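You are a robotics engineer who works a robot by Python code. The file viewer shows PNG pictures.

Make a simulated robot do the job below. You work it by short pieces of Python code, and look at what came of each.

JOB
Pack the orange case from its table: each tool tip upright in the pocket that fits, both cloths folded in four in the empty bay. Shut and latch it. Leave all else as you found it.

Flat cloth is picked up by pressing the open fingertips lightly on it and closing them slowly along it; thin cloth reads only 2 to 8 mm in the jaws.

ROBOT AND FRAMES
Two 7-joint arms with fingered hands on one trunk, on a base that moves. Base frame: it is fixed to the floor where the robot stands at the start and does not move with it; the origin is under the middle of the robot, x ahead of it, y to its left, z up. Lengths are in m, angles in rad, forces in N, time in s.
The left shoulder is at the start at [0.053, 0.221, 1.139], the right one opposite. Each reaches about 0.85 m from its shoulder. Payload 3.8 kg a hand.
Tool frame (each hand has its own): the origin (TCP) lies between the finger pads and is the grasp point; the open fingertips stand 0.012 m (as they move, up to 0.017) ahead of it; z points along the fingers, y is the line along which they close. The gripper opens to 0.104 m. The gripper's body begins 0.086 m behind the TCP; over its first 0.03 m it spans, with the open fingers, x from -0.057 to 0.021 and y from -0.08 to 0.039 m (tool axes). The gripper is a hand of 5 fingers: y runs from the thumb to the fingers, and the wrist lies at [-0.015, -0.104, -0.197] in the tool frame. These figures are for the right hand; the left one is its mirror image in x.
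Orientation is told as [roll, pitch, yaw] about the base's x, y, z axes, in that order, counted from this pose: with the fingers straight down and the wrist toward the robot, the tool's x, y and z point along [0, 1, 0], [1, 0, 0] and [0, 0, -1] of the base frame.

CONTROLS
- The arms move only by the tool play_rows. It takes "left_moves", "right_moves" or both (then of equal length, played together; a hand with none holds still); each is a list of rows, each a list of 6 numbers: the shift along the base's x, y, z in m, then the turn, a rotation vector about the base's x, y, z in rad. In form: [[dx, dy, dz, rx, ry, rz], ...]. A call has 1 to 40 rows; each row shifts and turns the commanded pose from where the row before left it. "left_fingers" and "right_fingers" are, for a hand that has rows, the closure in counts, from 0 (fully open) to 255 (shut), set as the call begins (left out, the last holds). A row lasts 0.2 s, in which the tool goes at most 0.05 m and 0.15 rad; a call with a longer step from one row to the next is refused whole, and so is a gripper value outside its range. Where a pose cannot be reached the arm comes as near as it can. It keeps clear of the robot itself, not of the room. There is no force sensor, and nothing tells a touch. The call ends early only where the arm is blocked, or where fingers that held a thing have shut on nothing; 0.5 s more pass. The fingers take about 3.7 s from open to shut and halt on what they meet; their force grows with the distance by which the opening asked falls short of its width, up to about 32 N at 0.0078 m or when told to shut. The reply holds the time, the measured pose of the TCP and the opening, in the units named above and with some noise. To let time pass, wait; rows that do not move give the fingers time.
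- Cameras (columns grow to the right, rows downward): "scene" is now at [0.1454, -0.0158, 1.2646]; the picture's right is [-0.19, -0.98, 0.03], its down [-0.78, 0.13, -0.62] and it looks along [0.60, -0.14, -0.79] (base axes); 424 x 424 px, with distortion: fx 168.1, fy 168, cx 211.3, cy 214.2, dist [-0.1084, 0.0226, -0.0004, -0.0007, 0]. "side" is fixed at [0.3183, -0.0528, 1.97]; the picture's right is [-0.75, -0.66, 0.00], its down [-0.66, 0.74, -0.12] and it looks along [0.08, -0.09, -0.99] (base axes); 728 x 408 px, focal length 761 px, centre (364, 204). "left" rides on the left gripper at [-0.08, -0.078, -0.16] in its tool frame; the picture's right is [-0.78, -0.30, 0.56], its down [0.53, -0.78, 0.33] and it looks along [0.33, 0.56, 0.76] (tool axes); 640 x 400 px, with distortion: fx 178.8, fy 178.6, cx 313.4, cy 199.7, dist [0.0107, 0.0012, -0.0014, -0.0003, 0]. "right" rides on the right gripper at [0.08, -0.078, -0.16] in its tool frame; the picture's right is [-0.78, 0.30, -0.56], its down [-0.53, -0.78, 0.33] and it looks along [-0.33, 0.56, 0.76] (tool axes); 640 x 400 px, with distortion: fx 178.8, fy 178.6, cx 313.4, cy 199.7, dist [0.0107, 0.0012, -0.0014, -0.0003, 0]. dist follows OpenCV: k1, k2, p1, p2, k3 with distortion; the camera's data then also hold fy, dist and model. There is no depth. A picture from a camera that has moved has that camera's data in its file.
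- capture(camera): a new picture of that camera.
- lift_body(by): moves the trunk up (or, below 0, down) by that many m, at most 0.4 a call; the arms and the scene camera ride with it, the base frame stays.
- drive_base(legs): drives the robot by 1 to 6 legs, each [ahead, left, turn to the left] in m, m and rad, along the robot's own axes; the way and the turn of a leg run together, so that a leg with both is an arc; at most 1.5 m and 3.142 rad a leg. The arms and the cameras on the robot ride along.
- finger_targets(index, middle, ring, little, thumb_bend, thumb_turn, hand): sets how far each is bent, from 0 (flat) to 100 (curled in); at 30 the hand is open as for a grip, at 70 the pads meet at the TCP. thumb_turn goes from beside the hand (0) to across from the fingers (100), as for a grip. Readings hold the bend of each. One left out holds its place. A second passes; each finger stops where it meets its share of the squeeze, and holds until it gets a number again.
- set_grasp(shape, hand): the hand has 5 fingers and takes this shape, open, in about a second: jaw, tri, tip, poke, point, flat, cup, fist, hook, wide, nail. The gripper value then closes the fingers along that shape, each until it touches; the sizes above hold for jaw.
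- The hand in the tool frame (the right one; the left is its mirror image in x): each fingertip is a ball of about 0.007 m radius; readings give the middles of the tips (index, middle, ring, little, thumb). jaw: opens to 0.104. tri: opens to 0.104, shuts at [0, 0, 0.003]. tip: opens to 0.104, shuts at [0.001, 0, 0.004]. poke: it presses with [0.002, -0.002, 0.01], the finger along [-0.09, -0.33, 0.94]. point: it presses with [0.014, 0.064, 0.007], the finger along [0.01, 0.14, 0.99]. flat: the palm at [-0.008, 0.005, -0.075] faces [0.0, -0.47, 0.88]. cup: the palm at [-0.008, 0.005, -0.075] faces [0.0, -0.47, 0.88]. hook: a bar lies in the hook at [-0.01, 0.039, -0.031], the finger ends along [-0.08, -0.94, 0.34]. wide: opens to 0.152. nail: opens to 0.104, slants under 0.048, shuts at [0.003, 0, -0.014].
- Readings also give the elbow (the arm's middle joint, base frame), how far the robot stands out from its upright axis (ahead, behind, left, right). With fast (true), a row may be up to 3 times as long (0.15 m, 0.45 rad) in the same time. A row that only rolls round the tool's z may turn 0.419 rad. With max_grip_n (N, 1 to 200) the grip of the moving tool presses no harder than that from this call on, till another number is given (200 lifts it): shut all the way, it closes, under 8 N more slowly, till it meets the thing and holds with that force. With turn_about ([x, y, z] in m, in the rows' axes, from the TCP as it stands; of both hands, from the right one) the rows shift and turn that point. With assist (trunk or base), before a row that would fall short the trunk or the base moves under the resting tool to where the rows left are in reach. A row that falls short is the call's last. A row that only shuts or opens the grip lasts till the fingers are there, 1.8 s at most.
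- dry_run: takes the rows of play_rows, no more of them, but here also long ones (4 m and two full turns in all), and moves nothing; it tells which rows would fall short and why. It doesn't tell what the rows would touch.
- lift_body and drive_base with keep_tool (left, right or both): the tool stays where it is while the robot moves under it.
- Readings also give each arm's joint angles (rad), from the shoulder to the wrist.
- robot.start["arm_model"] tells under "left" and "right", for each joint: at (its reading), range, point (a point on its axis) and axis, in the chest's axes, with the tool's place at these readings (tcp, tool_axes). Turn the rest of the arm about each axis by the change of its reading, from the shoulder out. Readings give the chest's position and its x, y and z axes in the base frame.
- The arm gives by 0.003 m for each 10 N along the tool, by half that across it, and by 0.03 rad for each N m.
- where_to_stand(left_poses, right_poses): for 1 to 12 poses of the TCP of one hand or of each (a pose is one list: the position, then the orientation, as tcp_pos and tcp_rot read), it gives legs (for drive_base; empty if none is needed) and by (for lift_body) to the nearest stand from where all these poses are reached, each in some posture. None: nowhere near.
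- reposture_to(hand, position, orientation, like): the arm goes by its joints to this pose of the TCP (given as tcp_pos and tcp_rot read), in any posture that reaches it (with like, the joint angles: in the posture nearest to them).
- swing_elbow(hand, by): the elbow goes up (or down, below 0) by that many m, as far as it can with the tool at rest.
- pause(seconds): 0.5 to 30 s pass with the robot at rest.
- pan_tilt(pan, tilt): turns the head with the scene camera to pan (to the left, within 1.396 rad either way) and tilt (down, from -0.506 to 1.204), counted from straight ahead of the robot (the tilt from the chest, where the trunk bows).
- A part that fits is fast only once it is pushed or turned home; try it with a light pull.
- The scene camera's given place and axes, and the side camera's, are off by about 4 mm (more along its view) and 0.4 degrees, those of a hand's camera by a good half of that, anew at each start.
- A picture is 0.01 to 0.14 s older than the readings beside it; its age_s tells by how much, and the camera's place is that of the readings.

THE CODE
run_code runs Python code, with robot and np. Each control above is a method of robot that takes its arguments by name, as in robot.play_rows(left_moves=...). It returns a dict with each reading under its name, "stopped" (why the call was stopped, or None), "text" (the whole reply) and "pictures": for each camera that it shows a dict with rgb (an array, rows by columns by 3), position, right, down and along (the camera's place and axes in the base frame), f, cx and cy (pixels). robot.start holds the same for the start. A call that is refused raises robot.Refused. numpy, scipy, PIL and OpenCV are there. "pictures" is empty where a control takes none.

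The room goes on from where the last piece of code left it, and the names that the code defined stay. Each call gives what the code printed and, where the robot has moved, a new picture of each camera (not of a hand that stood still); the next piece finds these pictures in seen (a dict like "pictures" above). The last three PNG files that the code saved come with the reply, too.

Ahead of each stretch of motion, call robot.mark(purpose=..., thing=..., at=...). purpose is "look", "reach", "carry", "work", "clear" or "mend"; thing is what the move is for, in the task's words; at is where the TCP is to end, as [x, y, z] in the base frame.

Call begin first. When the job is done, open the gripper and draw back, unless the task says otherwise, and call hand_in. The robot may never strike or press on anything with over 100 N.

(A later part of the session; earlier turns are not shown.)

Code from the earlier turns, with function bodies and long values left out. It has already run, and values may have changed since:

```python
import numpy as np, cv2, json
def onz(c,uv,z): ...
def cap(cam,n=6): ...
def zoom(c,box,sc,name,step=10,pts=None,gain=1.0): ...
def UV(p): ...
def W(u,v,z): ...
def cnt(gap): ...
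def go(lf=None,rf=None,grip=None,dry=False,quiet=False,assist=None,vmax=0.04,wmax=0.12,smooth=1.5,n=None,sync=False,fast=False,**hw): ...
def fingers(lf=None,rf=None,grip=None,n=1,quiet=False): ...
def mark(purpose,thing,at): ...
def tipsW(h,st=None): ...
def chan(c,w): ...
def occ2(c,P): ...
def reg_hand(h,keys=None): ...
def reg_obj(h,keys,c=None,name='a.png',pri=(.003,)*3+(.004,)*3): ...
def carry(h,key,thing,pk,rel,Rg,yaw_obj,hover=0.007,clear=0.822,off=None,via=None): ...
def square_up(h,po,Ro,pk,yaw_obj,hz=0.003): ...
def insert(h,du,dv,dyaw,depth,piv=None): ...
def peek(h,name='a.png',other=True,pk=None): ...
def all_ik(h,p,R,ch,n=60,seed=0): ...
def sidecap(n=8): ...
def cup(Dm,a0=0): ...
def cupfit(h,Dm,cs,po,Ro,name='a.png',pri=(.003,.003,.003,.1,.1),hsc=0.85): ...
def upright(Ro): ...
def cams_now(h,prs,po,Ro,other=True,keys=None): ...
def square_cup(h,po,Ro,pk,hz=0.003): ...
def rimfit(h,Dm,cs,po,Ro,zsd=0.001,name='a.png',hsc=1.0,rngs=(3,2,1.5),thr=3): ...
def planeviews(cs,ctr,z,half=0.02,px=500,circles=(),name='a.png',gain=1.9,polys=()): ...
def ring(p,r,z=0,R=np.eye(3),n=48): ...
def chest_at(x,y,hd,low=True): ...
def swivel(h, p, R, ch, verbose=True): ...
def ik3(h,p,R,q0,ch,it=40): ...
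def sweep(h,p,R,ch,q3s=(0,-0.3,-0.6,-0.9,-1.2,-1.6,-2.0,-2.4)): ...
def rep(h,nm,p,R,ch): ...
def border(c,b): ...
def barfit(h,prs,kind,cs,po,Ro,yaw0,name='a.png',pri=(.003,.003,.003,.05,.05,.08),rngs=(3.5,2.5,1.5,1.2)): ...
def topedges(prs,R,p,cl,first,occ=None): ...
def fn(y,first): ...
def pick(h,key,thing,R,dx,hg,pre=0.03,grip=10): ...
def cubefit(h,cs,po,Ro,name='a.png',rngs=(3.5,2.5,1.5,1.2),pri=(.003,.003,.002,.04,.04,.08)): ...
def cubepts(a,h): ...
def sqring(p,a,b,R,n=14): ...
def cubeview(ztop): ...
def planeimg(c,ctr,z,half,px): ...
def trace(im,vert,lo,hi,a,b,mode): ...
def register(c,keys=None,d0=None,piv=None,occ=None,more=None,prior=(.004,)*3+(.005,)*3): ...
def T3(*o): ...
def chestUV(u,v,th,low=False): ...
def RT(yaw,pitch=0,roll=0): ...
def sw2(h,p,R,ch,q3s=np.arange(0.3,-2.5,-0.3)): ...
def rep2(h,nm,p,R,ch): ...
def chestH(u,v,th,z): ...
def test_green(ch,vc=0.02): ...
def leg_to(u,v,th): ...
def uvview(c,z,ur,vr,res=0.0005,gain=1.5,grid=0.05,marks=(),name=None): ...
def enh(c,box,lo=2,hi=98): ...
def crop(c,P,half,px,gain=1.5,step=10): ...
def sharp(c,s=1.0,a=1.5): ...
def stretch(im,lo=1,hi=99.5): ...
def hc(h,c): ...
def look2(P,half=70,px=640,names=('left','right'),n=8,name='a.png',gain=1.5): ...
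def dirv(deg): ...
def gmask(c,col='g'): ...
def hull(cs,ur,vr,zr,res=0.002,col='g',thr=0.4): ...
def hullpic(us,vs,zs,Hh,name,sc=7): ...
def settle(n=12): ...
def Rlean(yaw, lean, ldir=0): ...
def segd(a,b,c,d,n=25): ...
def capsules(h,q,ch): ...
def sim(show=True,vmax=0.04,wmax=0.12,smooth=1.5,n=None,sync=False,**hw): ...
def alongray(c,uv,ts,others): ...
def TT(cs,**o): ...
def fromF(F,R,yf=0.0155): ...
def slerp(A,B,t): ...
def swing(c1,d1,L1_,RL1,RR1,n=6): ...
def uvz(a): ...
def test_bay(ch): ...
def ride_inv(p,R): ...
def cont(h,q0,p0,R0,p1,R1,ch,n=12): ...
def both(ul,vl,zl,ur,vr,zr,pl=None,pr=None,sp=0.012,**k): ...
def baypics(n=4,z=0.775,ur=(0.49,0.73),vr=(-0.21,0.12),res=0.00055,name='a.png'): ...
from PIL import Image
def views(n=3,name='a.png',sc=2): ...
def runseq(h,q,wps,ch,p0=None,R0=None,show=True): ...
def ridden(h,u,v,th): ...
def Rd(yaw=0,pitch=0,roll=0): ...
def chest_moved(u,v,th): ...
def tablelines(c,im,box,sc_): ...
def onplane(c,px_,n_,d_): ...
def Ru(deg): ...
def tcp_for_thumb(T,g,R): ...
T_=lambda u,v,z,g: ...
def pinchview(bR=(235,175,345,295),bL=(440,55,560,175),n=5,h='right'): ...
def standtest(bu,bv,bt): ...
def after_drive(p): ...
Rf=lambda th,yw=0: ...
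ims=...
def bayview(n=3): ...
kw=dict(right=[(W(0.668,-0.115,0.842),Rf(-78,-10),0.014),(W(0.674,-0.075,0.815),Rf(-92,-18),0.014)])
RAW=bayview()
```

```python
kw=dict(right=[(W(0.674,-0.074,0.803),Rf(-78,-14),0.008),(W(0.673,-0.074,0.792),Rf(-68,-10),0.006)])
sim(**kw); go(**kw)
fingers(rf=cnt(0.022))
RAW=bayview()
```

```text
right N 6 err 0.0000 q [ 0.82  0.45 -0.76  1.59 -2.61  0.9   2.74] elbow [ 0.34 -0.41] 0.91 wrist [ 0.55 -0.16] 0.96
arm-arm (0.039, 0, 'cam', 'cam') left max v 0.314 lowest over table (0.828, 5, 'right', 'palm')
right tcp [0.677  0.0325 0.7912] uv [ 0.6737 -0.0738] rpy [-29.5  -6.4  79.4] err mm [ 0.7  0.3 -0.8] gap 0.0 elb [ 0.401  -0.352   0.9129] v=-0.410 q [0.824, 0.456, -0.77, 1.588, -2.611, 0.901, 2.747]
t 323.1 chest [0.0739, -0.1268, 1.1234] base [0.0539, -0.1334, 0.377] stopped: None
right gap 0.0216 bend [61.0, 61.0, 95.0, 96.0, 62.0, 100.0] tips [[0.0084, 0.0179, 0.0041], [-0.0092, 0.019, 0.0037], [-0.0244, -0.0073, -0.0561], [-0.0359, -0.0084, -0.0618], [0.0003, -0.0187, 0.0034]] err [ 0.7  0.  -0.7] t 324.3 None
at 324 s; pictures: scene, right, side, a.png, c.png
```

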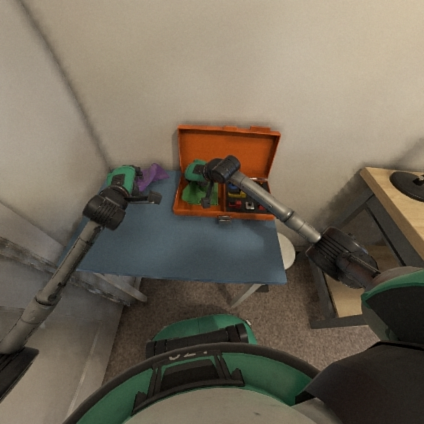

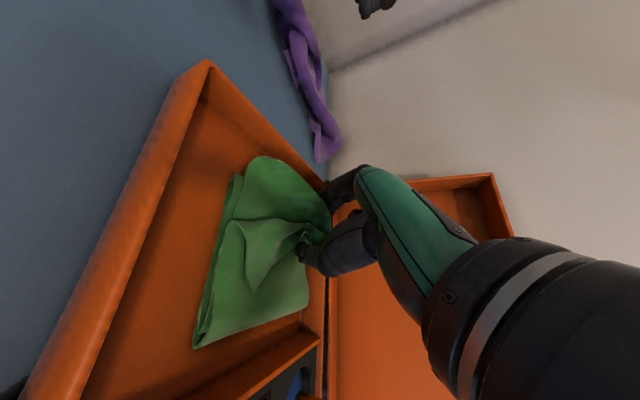

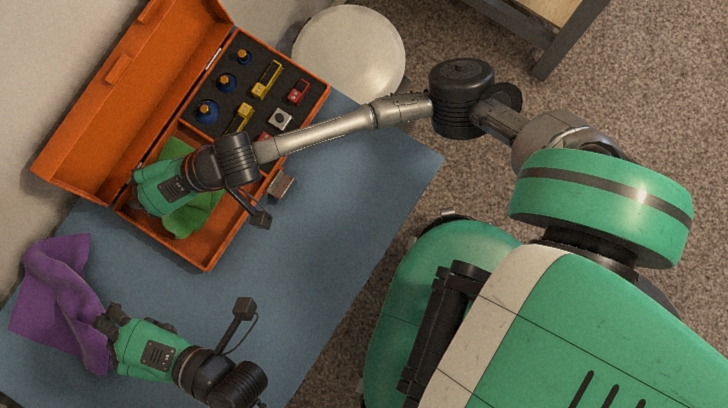

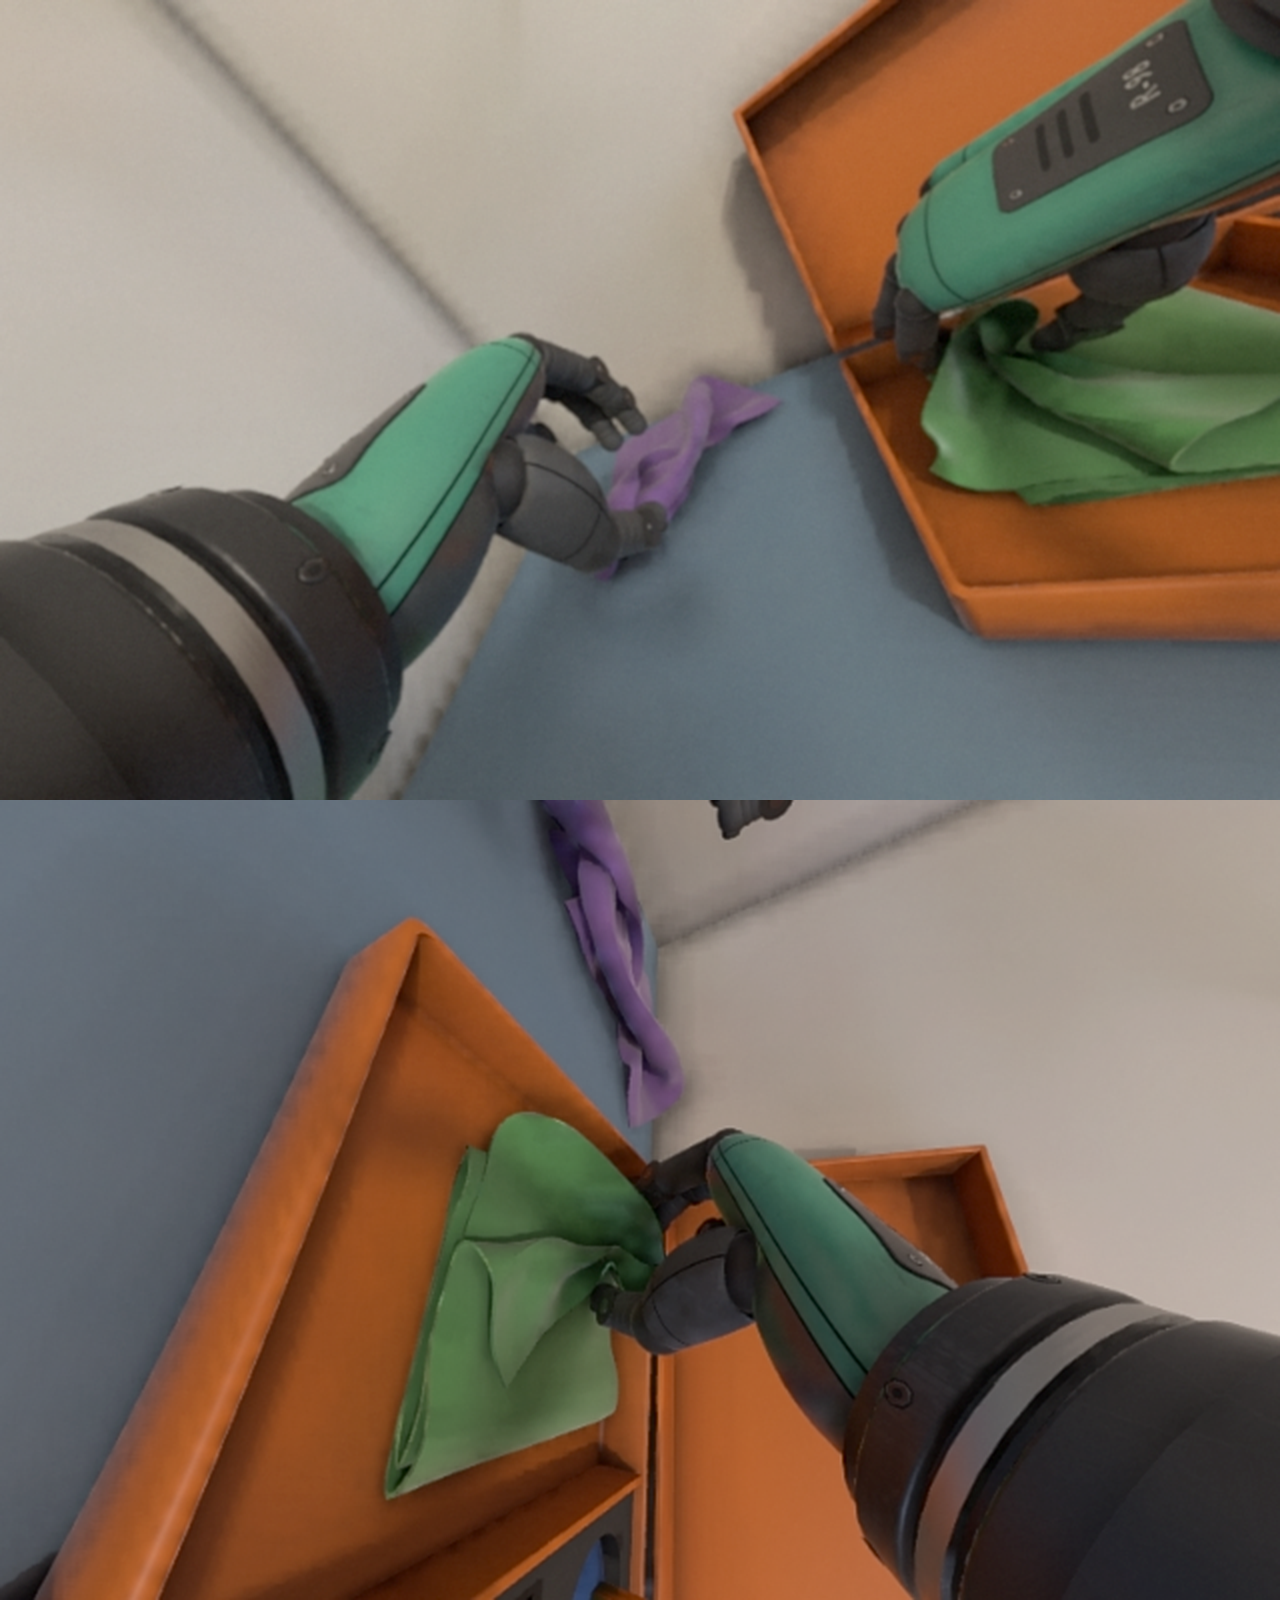

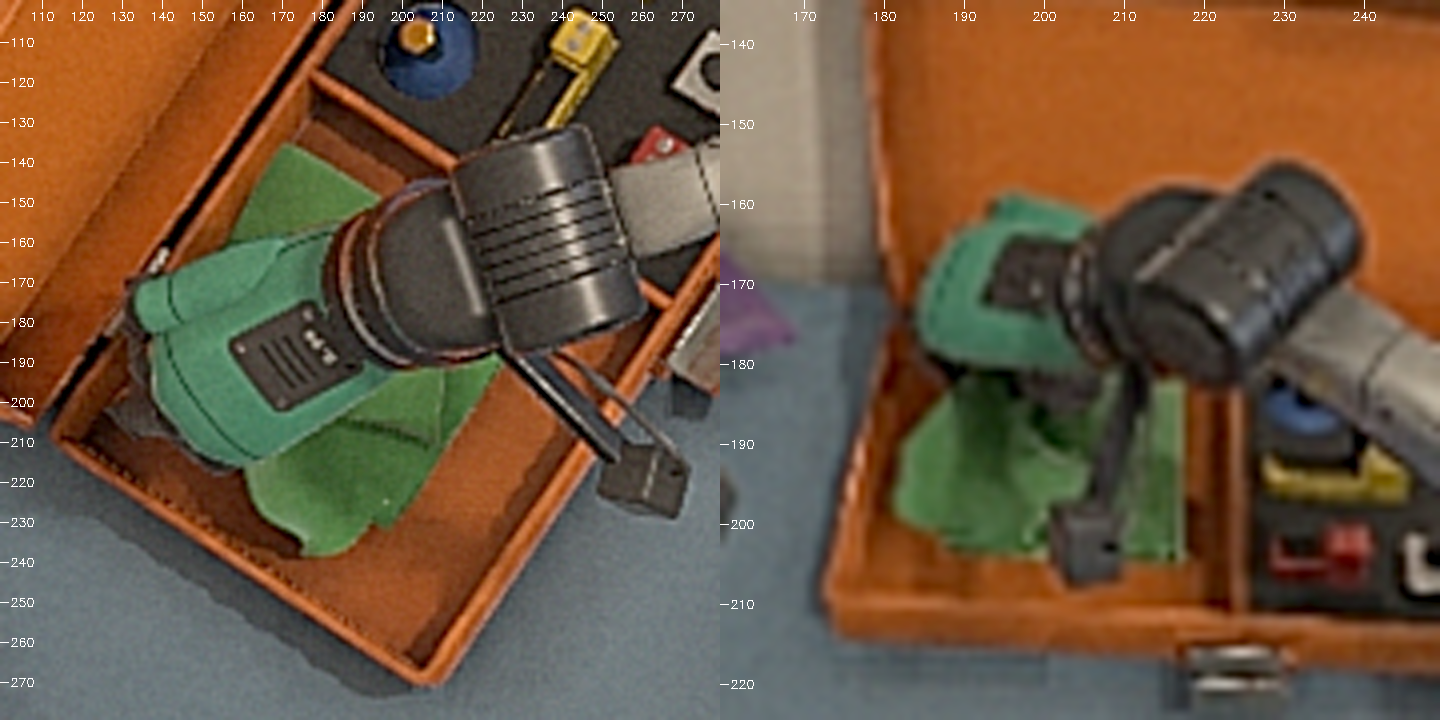

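```python
tp=tipsW('right'); print(np.r_[UV(tp[4]),tp[4][2]].round(3))
Ra=Rf(-50,-6); Rb=Rf(-42,0)
mark('mend','green cloth',tcp_for_thumb(W(0.615,-0.03,0.795),0.055,Rb))
kw=dict(right=[(tcp_for_thumb(W(0.669,-0.094,0.792),0.05,Ra),Ra,0.005),(tcp_for_thumb(W(0.668,-0.135,0.80),0.055,Rb),Rb,0.014)])
sim(**kw); go(rf=cnt(0.055),wmax=0.07,**kw)
RAW=bayview()
```

```text
[ 0.669 -0.092  0.786]
right N 9 err 0.0000 q [ 0.72  0.73 -0.72  1.6  -1.63  0.42  2.09] elbow [ 0.32 -0.49] 0.93 wrist [ 0.57 -0.28] 0.92
arm-arm (0.094, 0, 'cam', 'cam') left max v 0.314 lowest over table (0.829, 0, 'right', 'palm')
right tcp [ 0.6816 -0.0005  0.8206] uv [ 0.6731 -0.1071] rpy [-24.8 -31.9  87.9] err mm [ 0.9 -0.3 -0.6] gap 0.0541 elb [ 0.388  -0.4319  0.9291] v=-0.487 q [0.717, 0.723, -0.71, 1.6, -1.635, 0.428, 2.091]
t 326.8 chest [0.0739, -0.1268, 1.1231] base [0.0539, -0.1334, 0.377] stopped: None
at 327 s; pictures: scene, right, side, a.png, c.png
```

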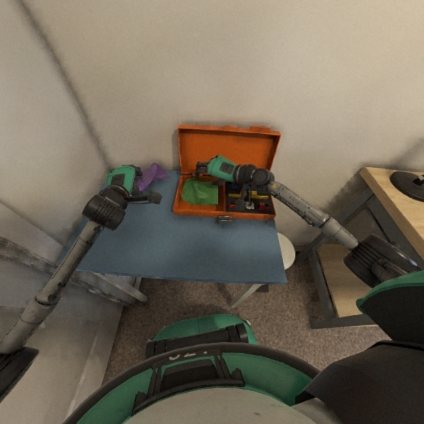

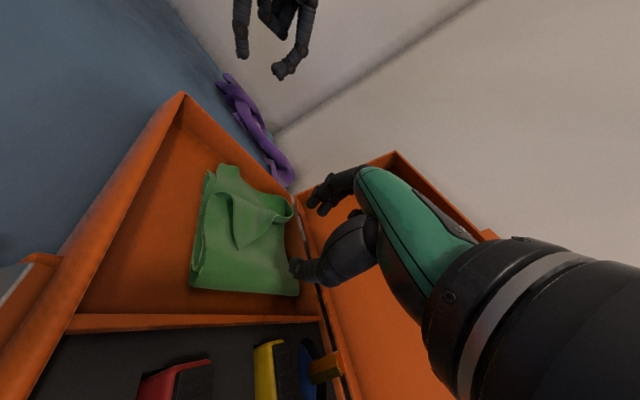

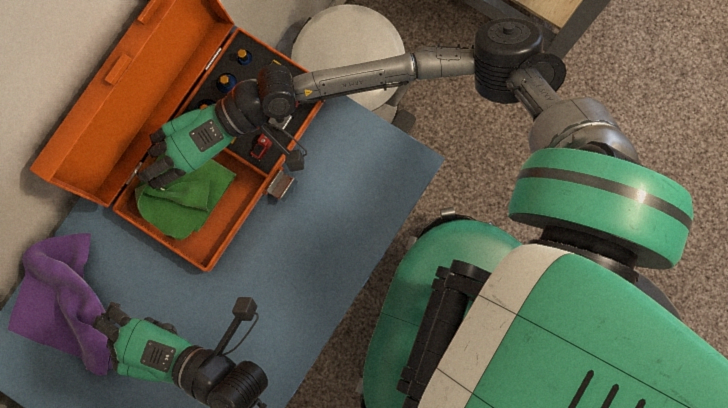

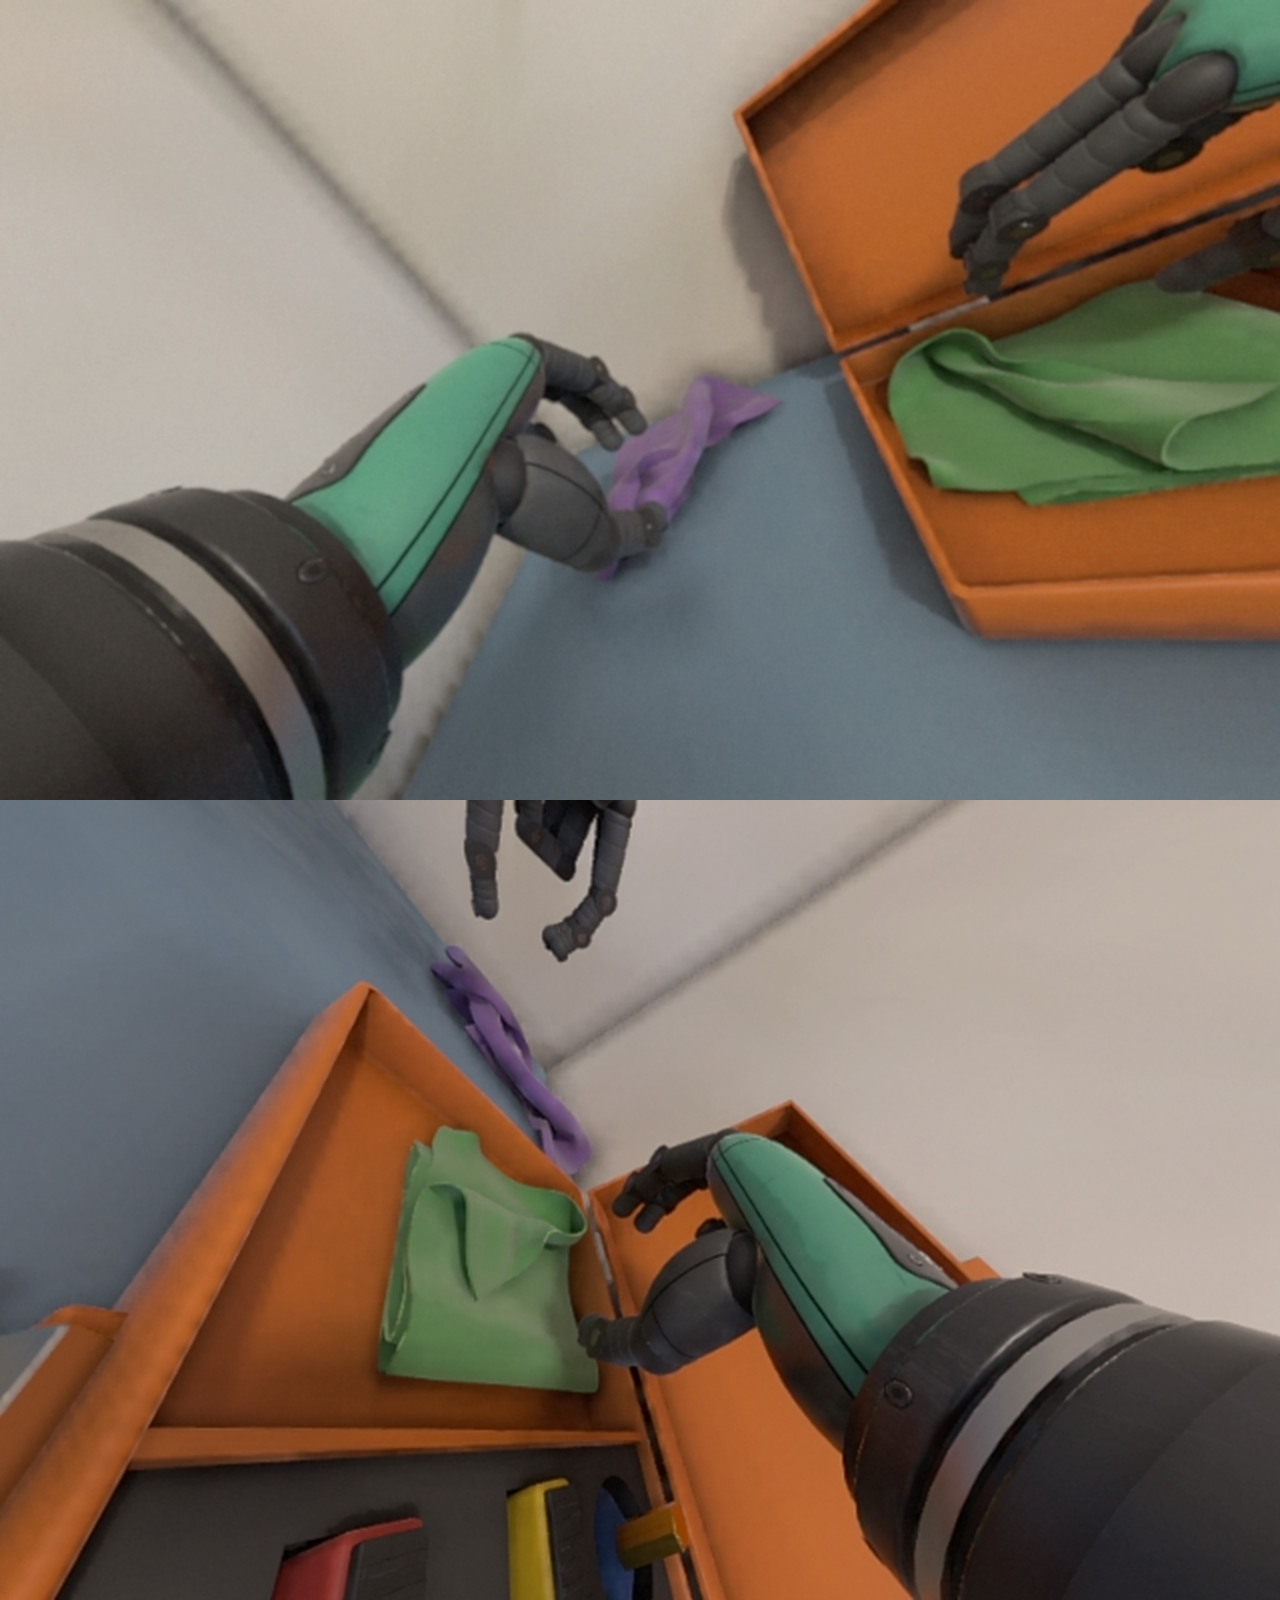

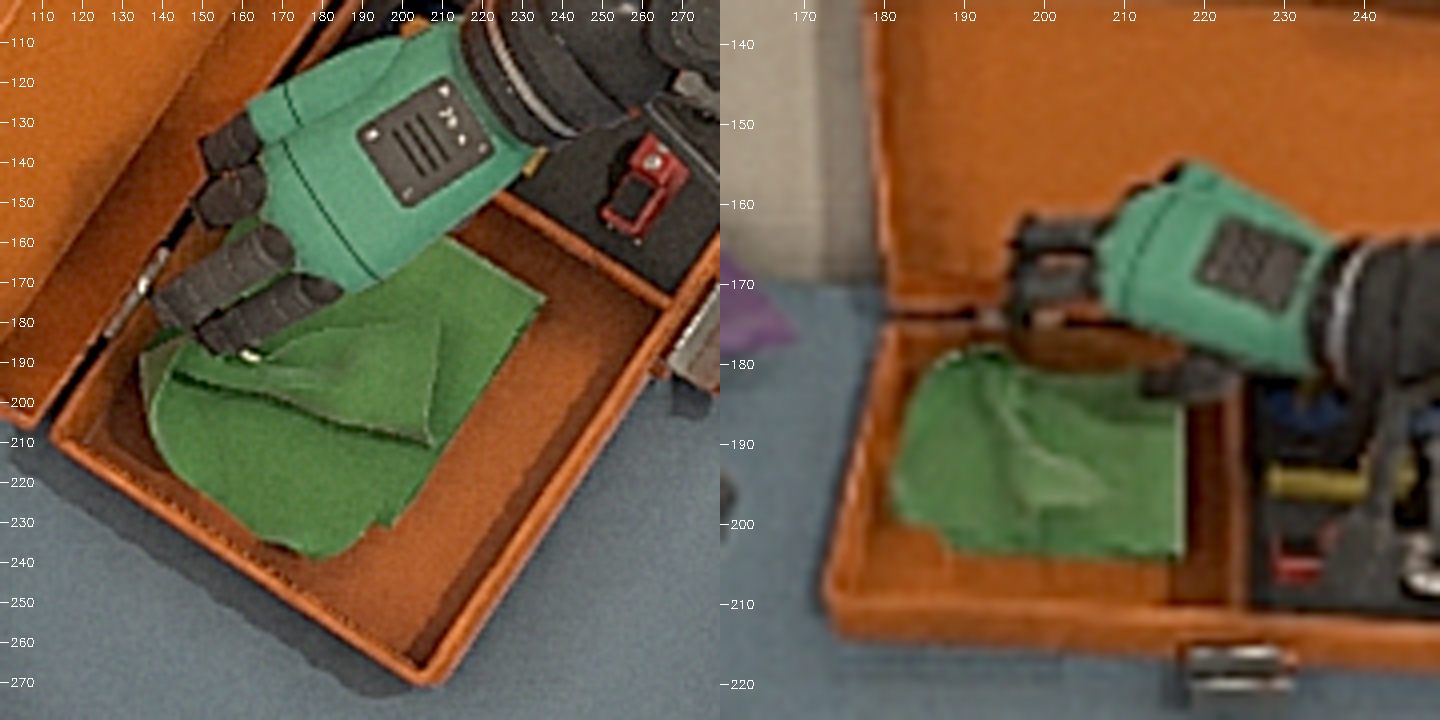

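```python
RAW={k:cap(k,6) for k in('left','right','scene')}; RAW['side']=sidecap(6)
ims=[zoom(sharp(RAW['right']),(180,155,330,305),5.6,'b.png',gain=1.5), zoom(sharp(RAW['left']),(440,110,640,260),5.6,'b.png',gain=1.5)]
Image.fromarray(np.hstack(ims)).save('b.png')
for nm,o in [('corner',dict(right=(238,249),side=(209,179),scene=(208,195.5))),('crease hem',dict(side=(207,211),left=(583,222),right=(216,193))),('loop',dict(right=(272,222),left=(497,180),side=(163,188))),('fold near',dict(right=(190,286),side=(235,174))),('Tcorner',dict(right=(220,163),left=(466,243),side=(178,239)))]:
    p=TT(RAW,**o); print(nm,UV(p).round(3),p[2].round(3))
print(np.r_[UV(tipsW('right')[4]),tipsW('right')[4][2]].round(3))
```

```text
[ 0.6187 -0.1194] 0.776 [3.5, 1.5, 0.9]
corner [ 0.619 -0.119] 0.776
[ 0.5886 -0.079 ] 0.779 [1.8, 7.9, 1.7]
crease hem [ 0.589 -0.079] 0.779
[ 0.6695 -0.0695] 0.777 [2.4, 1.4, 1.3]
loop [ 0.67 -0.07] 0.777
[ 0.5895 -0.1498] 0.763 [1.6, 0.8]
fold near [ 0.59 -0.15] 0.763
[ 0.6034 -0.0129] 0.765 [1.0, 2.1, 1.2]
Tcorner [ 0.603 -0.013] 0.765
[ 0.669 -0.135  0.799]
at 327 s; pictures: b.png
```

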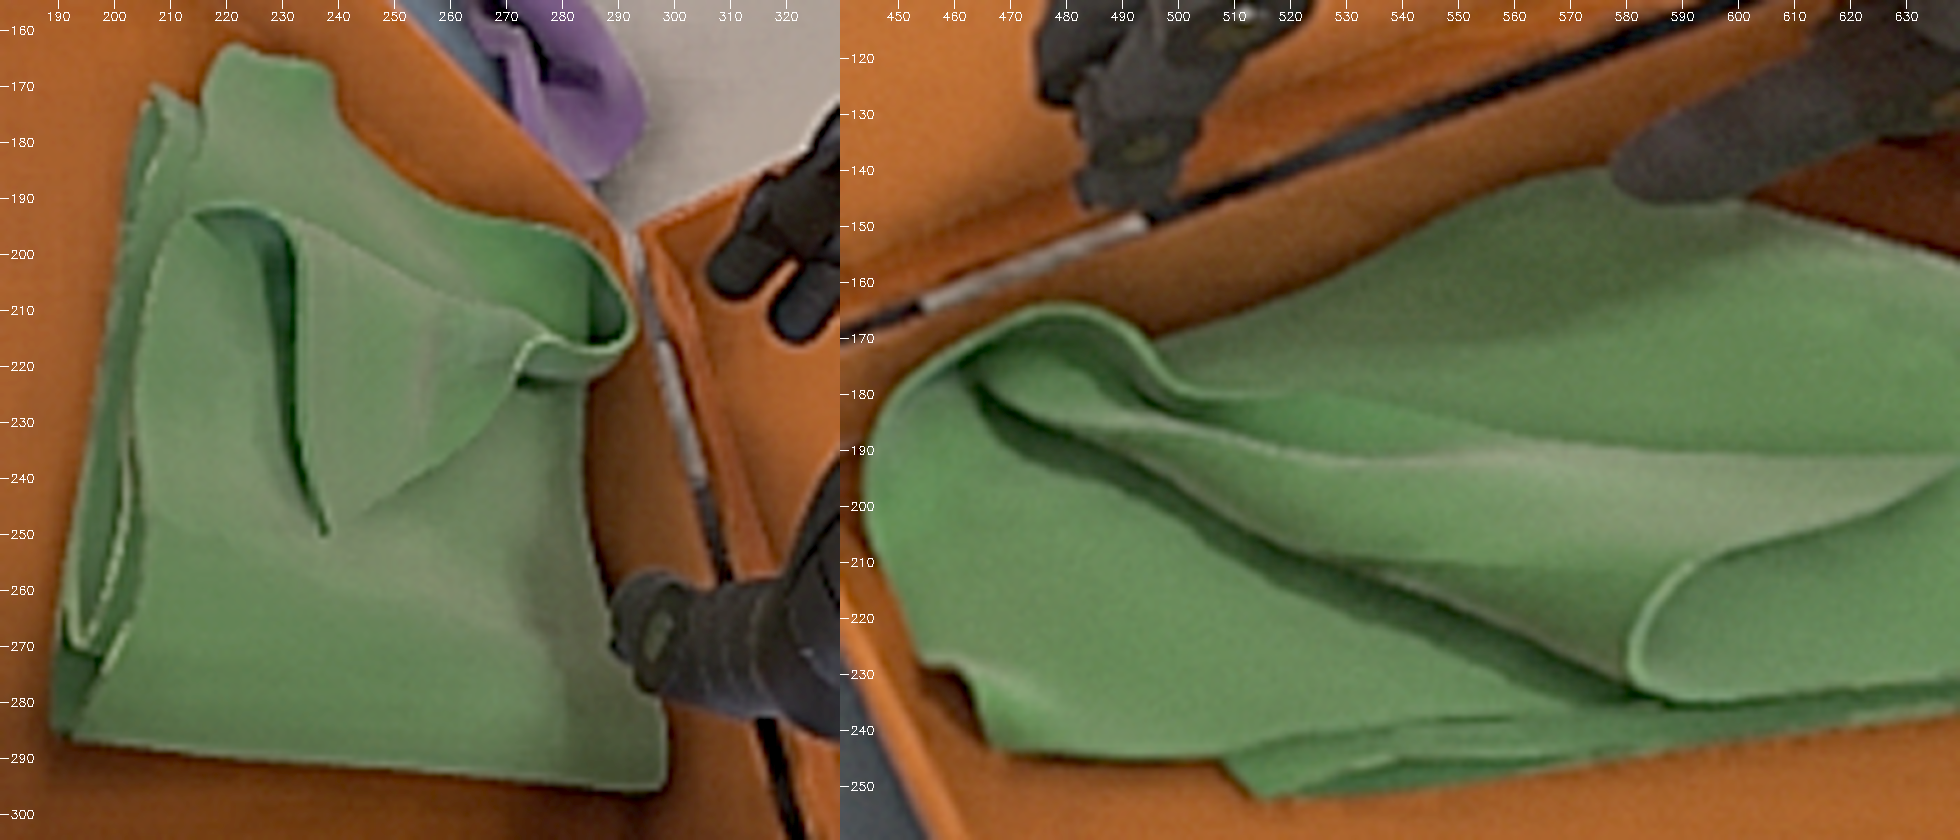

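```python
Rb=Rf(-42,-4)
Tb=lambda u,v,z: tcp_for_thumb(W(u,v,z),0.055,Rb)
kw=dict(right=[(Tb(0.612,-0.135,0.799),Rb,0.02),(Tb(0.595,-0.118,0.787),Rb,0.012),(Tb(0.596,-0.104,0.784),Rb,0.008)])
sim(**kw); go(**kw)
RAW=pinchview((240,200,360,320),(500,130,640,270))
```

```text
right N 9 err 0.0000 q [ 0.48  0.67 -0.64  1.86 -2.33  0.41  2.66] elbow [ 0.27 -0.49] 0.89 wrist [ 0.49 -0.24] 0.91
arm-arm (0.126, 8, 'cam', 'palm') left max v 0.314 lowest over table (0.831, 8, 'right', 'palm')
right tcp [0.6075 0.0195 0.8042] uv [ 0.6031 -0.0758] rpy [-24.6 -31.8  83.9] err mm [ 0.8  0.4 -1. ] gap 0.0541 elb [ 0.335 -0.431  0.886] v=-0.478 q [0.452, 0.63, -0.593, 1.861, -2.299, 0.443, 2.59]
t 329.2 chest [0.0742, -0.1267, 1.1229] base [0.0539, -0.1334, 0.377] stopped: None
[[0.606, -0.042, 0.817], [0.62, -0.05, 0.823], [0.597, -0.104, 0.783]]
at 329 s; pictures: scene, right, side, b.png
```

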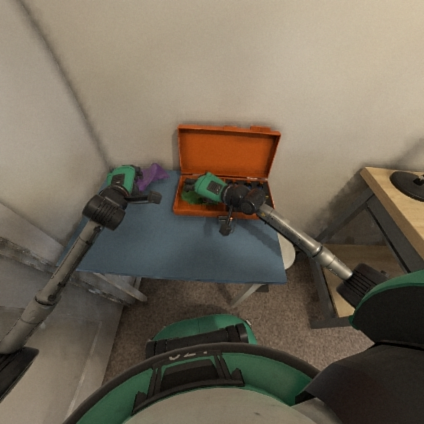

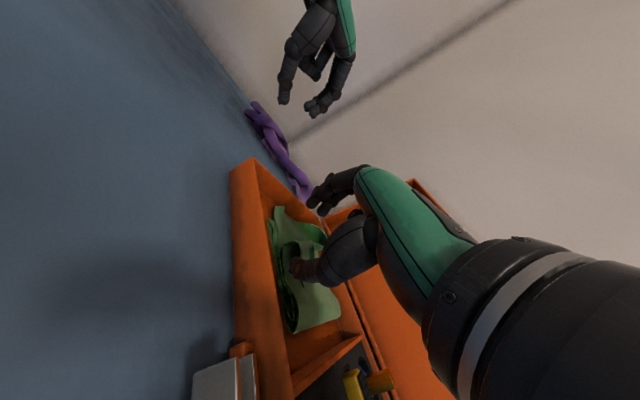

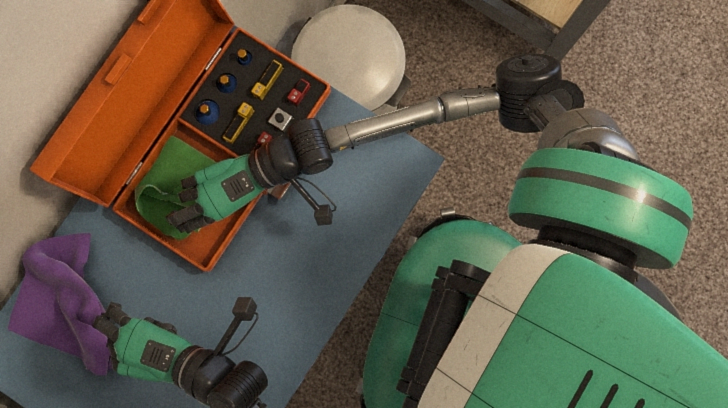

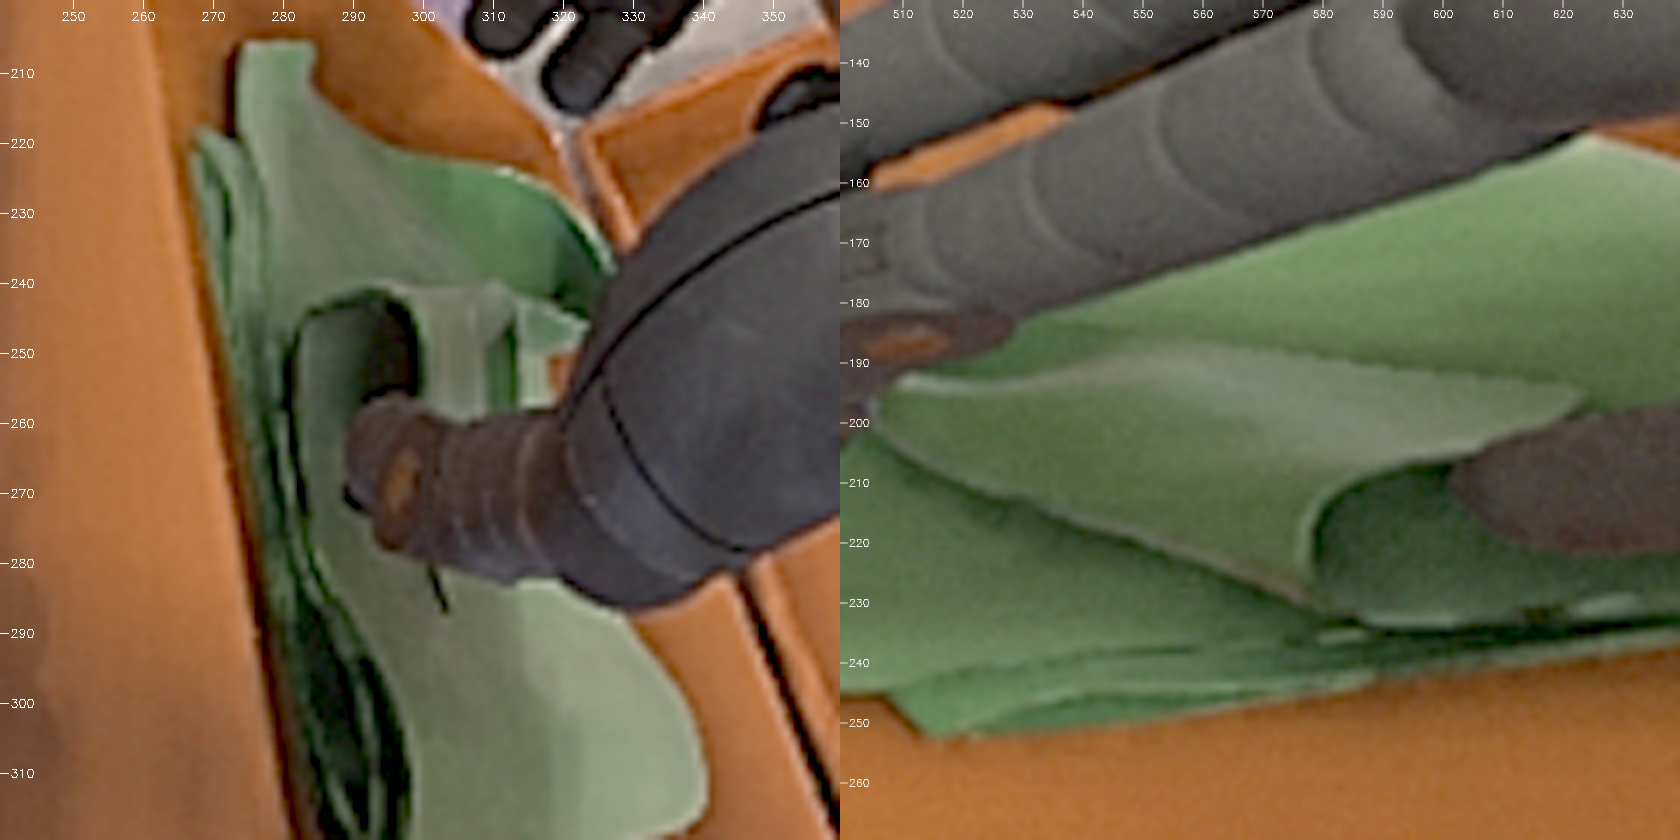

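```python
kw=dict(right=[(Tb(0.597,-0.099,0.7815),Rb,0.004),(Tb(0.603,-0.078,0.783),Rb,0.007)])
go(smooth=1.0,**kw)
RAW=pinchview((240,200,360,320),(500,130,640,270))
```

```text
right tcp [0.6105 0.0461 0.803 ] uv [ 0.6102 -0.05  ] rpy [-24.6 -31.8  83.9] err mm [ 0.9  0.2 -1.2] gap 0.0543 elb [ 0.332  -0.398   0.8712] v=-0.445 q [0.466, 0.504, -0.571, 1.799, -2.335, 0.499, 2.536]
t 330.9 chest [0.074, -0.1268, 1.1232] base [0.0539, -0.1334, 0.377] stopped: None
[[0.613, -0.016, 0.816], [0.627, -0.025, 0.822], [0.604, -0.078, 0.782]]
at 331 s; pictures: scene, right, side, b.png
```

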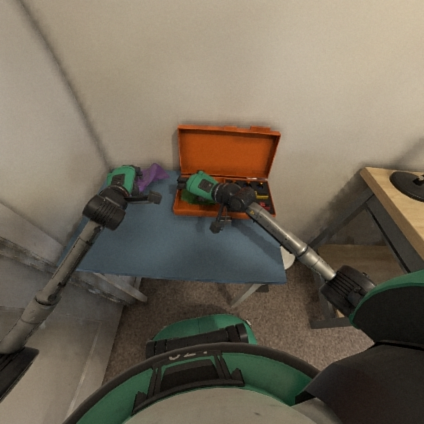

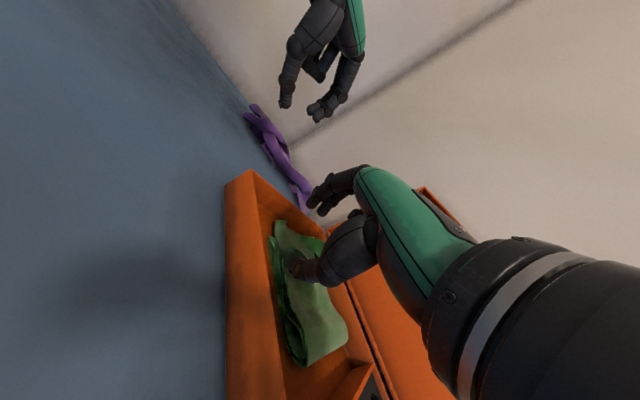

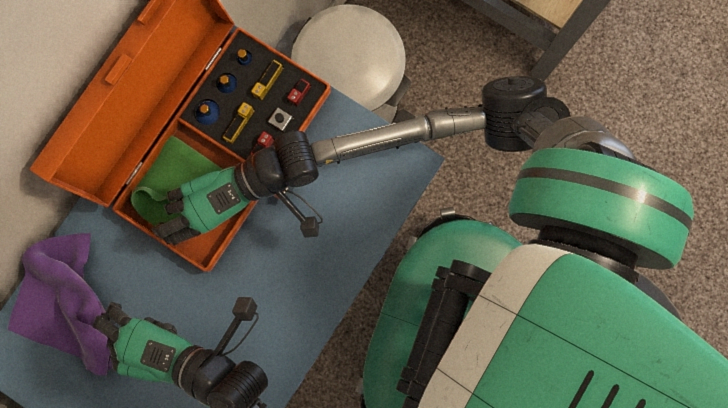

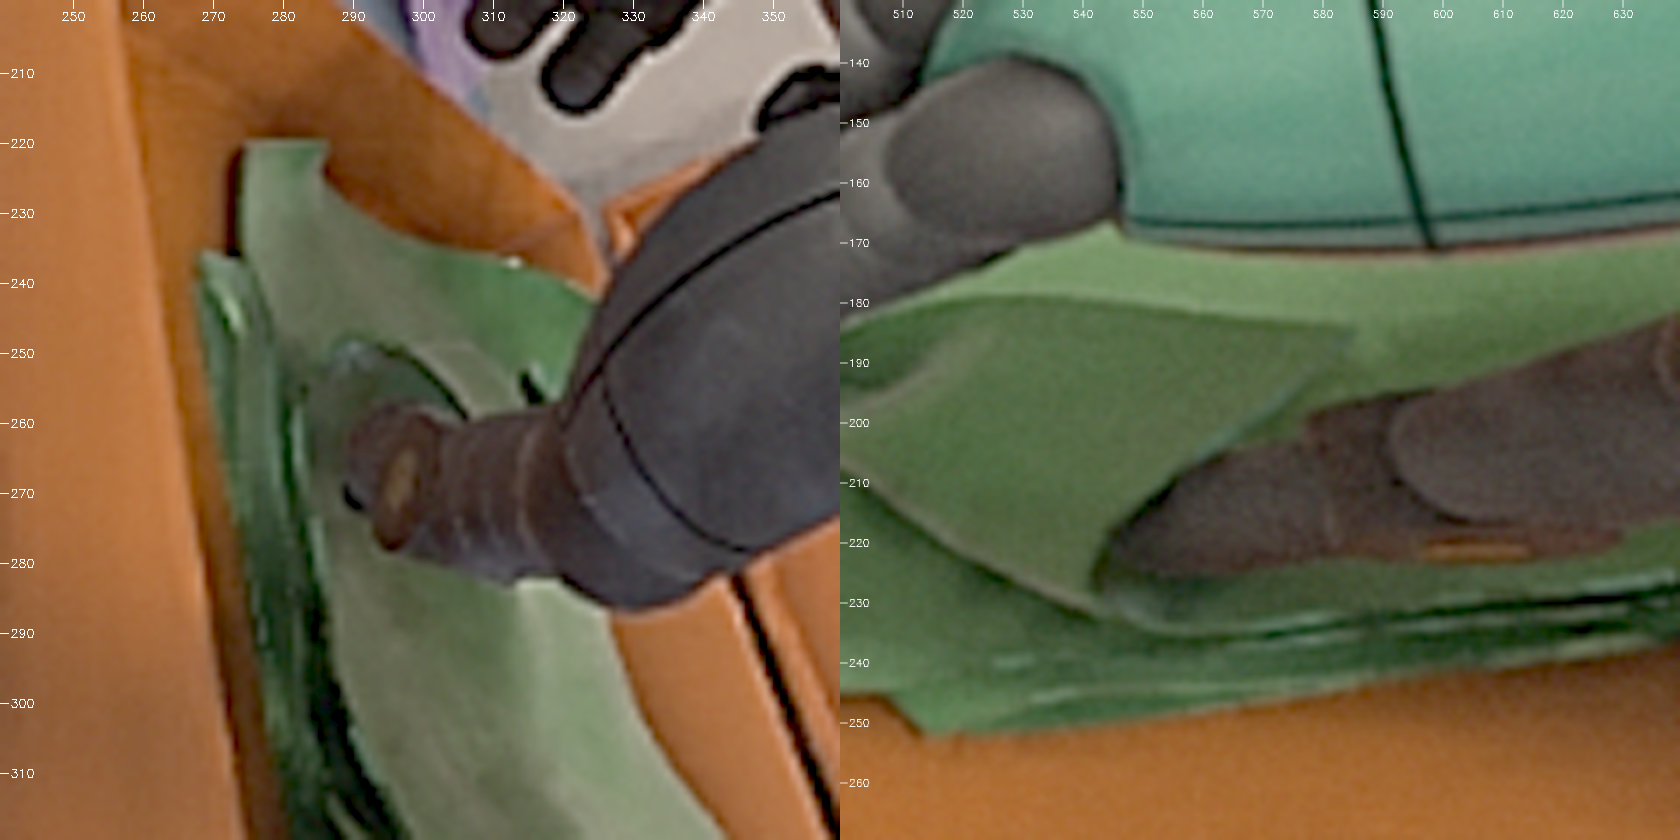

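```python
kw=dict(right=[(Tb(0.611,-0.055,0.785),Rb,0.008),(Tb(0.618,-0.035,0.788),Rb,0.008),(Tb(0.622,-0.020,0.792),Rb,0.008)])
sim(smooth=1.0,**kw); go(smooth=1.0,**kw)
RAW=bayview()
```

```text
right N 9 err 0.0000 q [ 0.58  0.32 -0.61  1.66 -2.45  0.54  2.56] elbow [ 0.29 -0.39] 0.87 wrist [ 0.51 -0.15] 0.91
arm-arm (0.063, 8, 'fing', 'fing') left max v 0.314 lowest over table (0.788, 8, 'right', 'elbow')
right tcp [0.6204 0.1069 0.8123] uv [0.6295 0.0085] rpy [-24.5 -31.7  83.9] err mm [ 1.1  0.8 -0.9] gap 0.0543 elb [ 0.3451 -0.3379  0.8669] v=-0.388 q [0.585, 0.319, -0.609, 1.648, -2.445, 0.545, 2.557]
t 333.2 chest [0.074, -0.1267, 1.1231] base [0.0539, -0.1334, 0.377] stopped: None
at 333 s; pictures: scene, right, side, a.png, c.png
```

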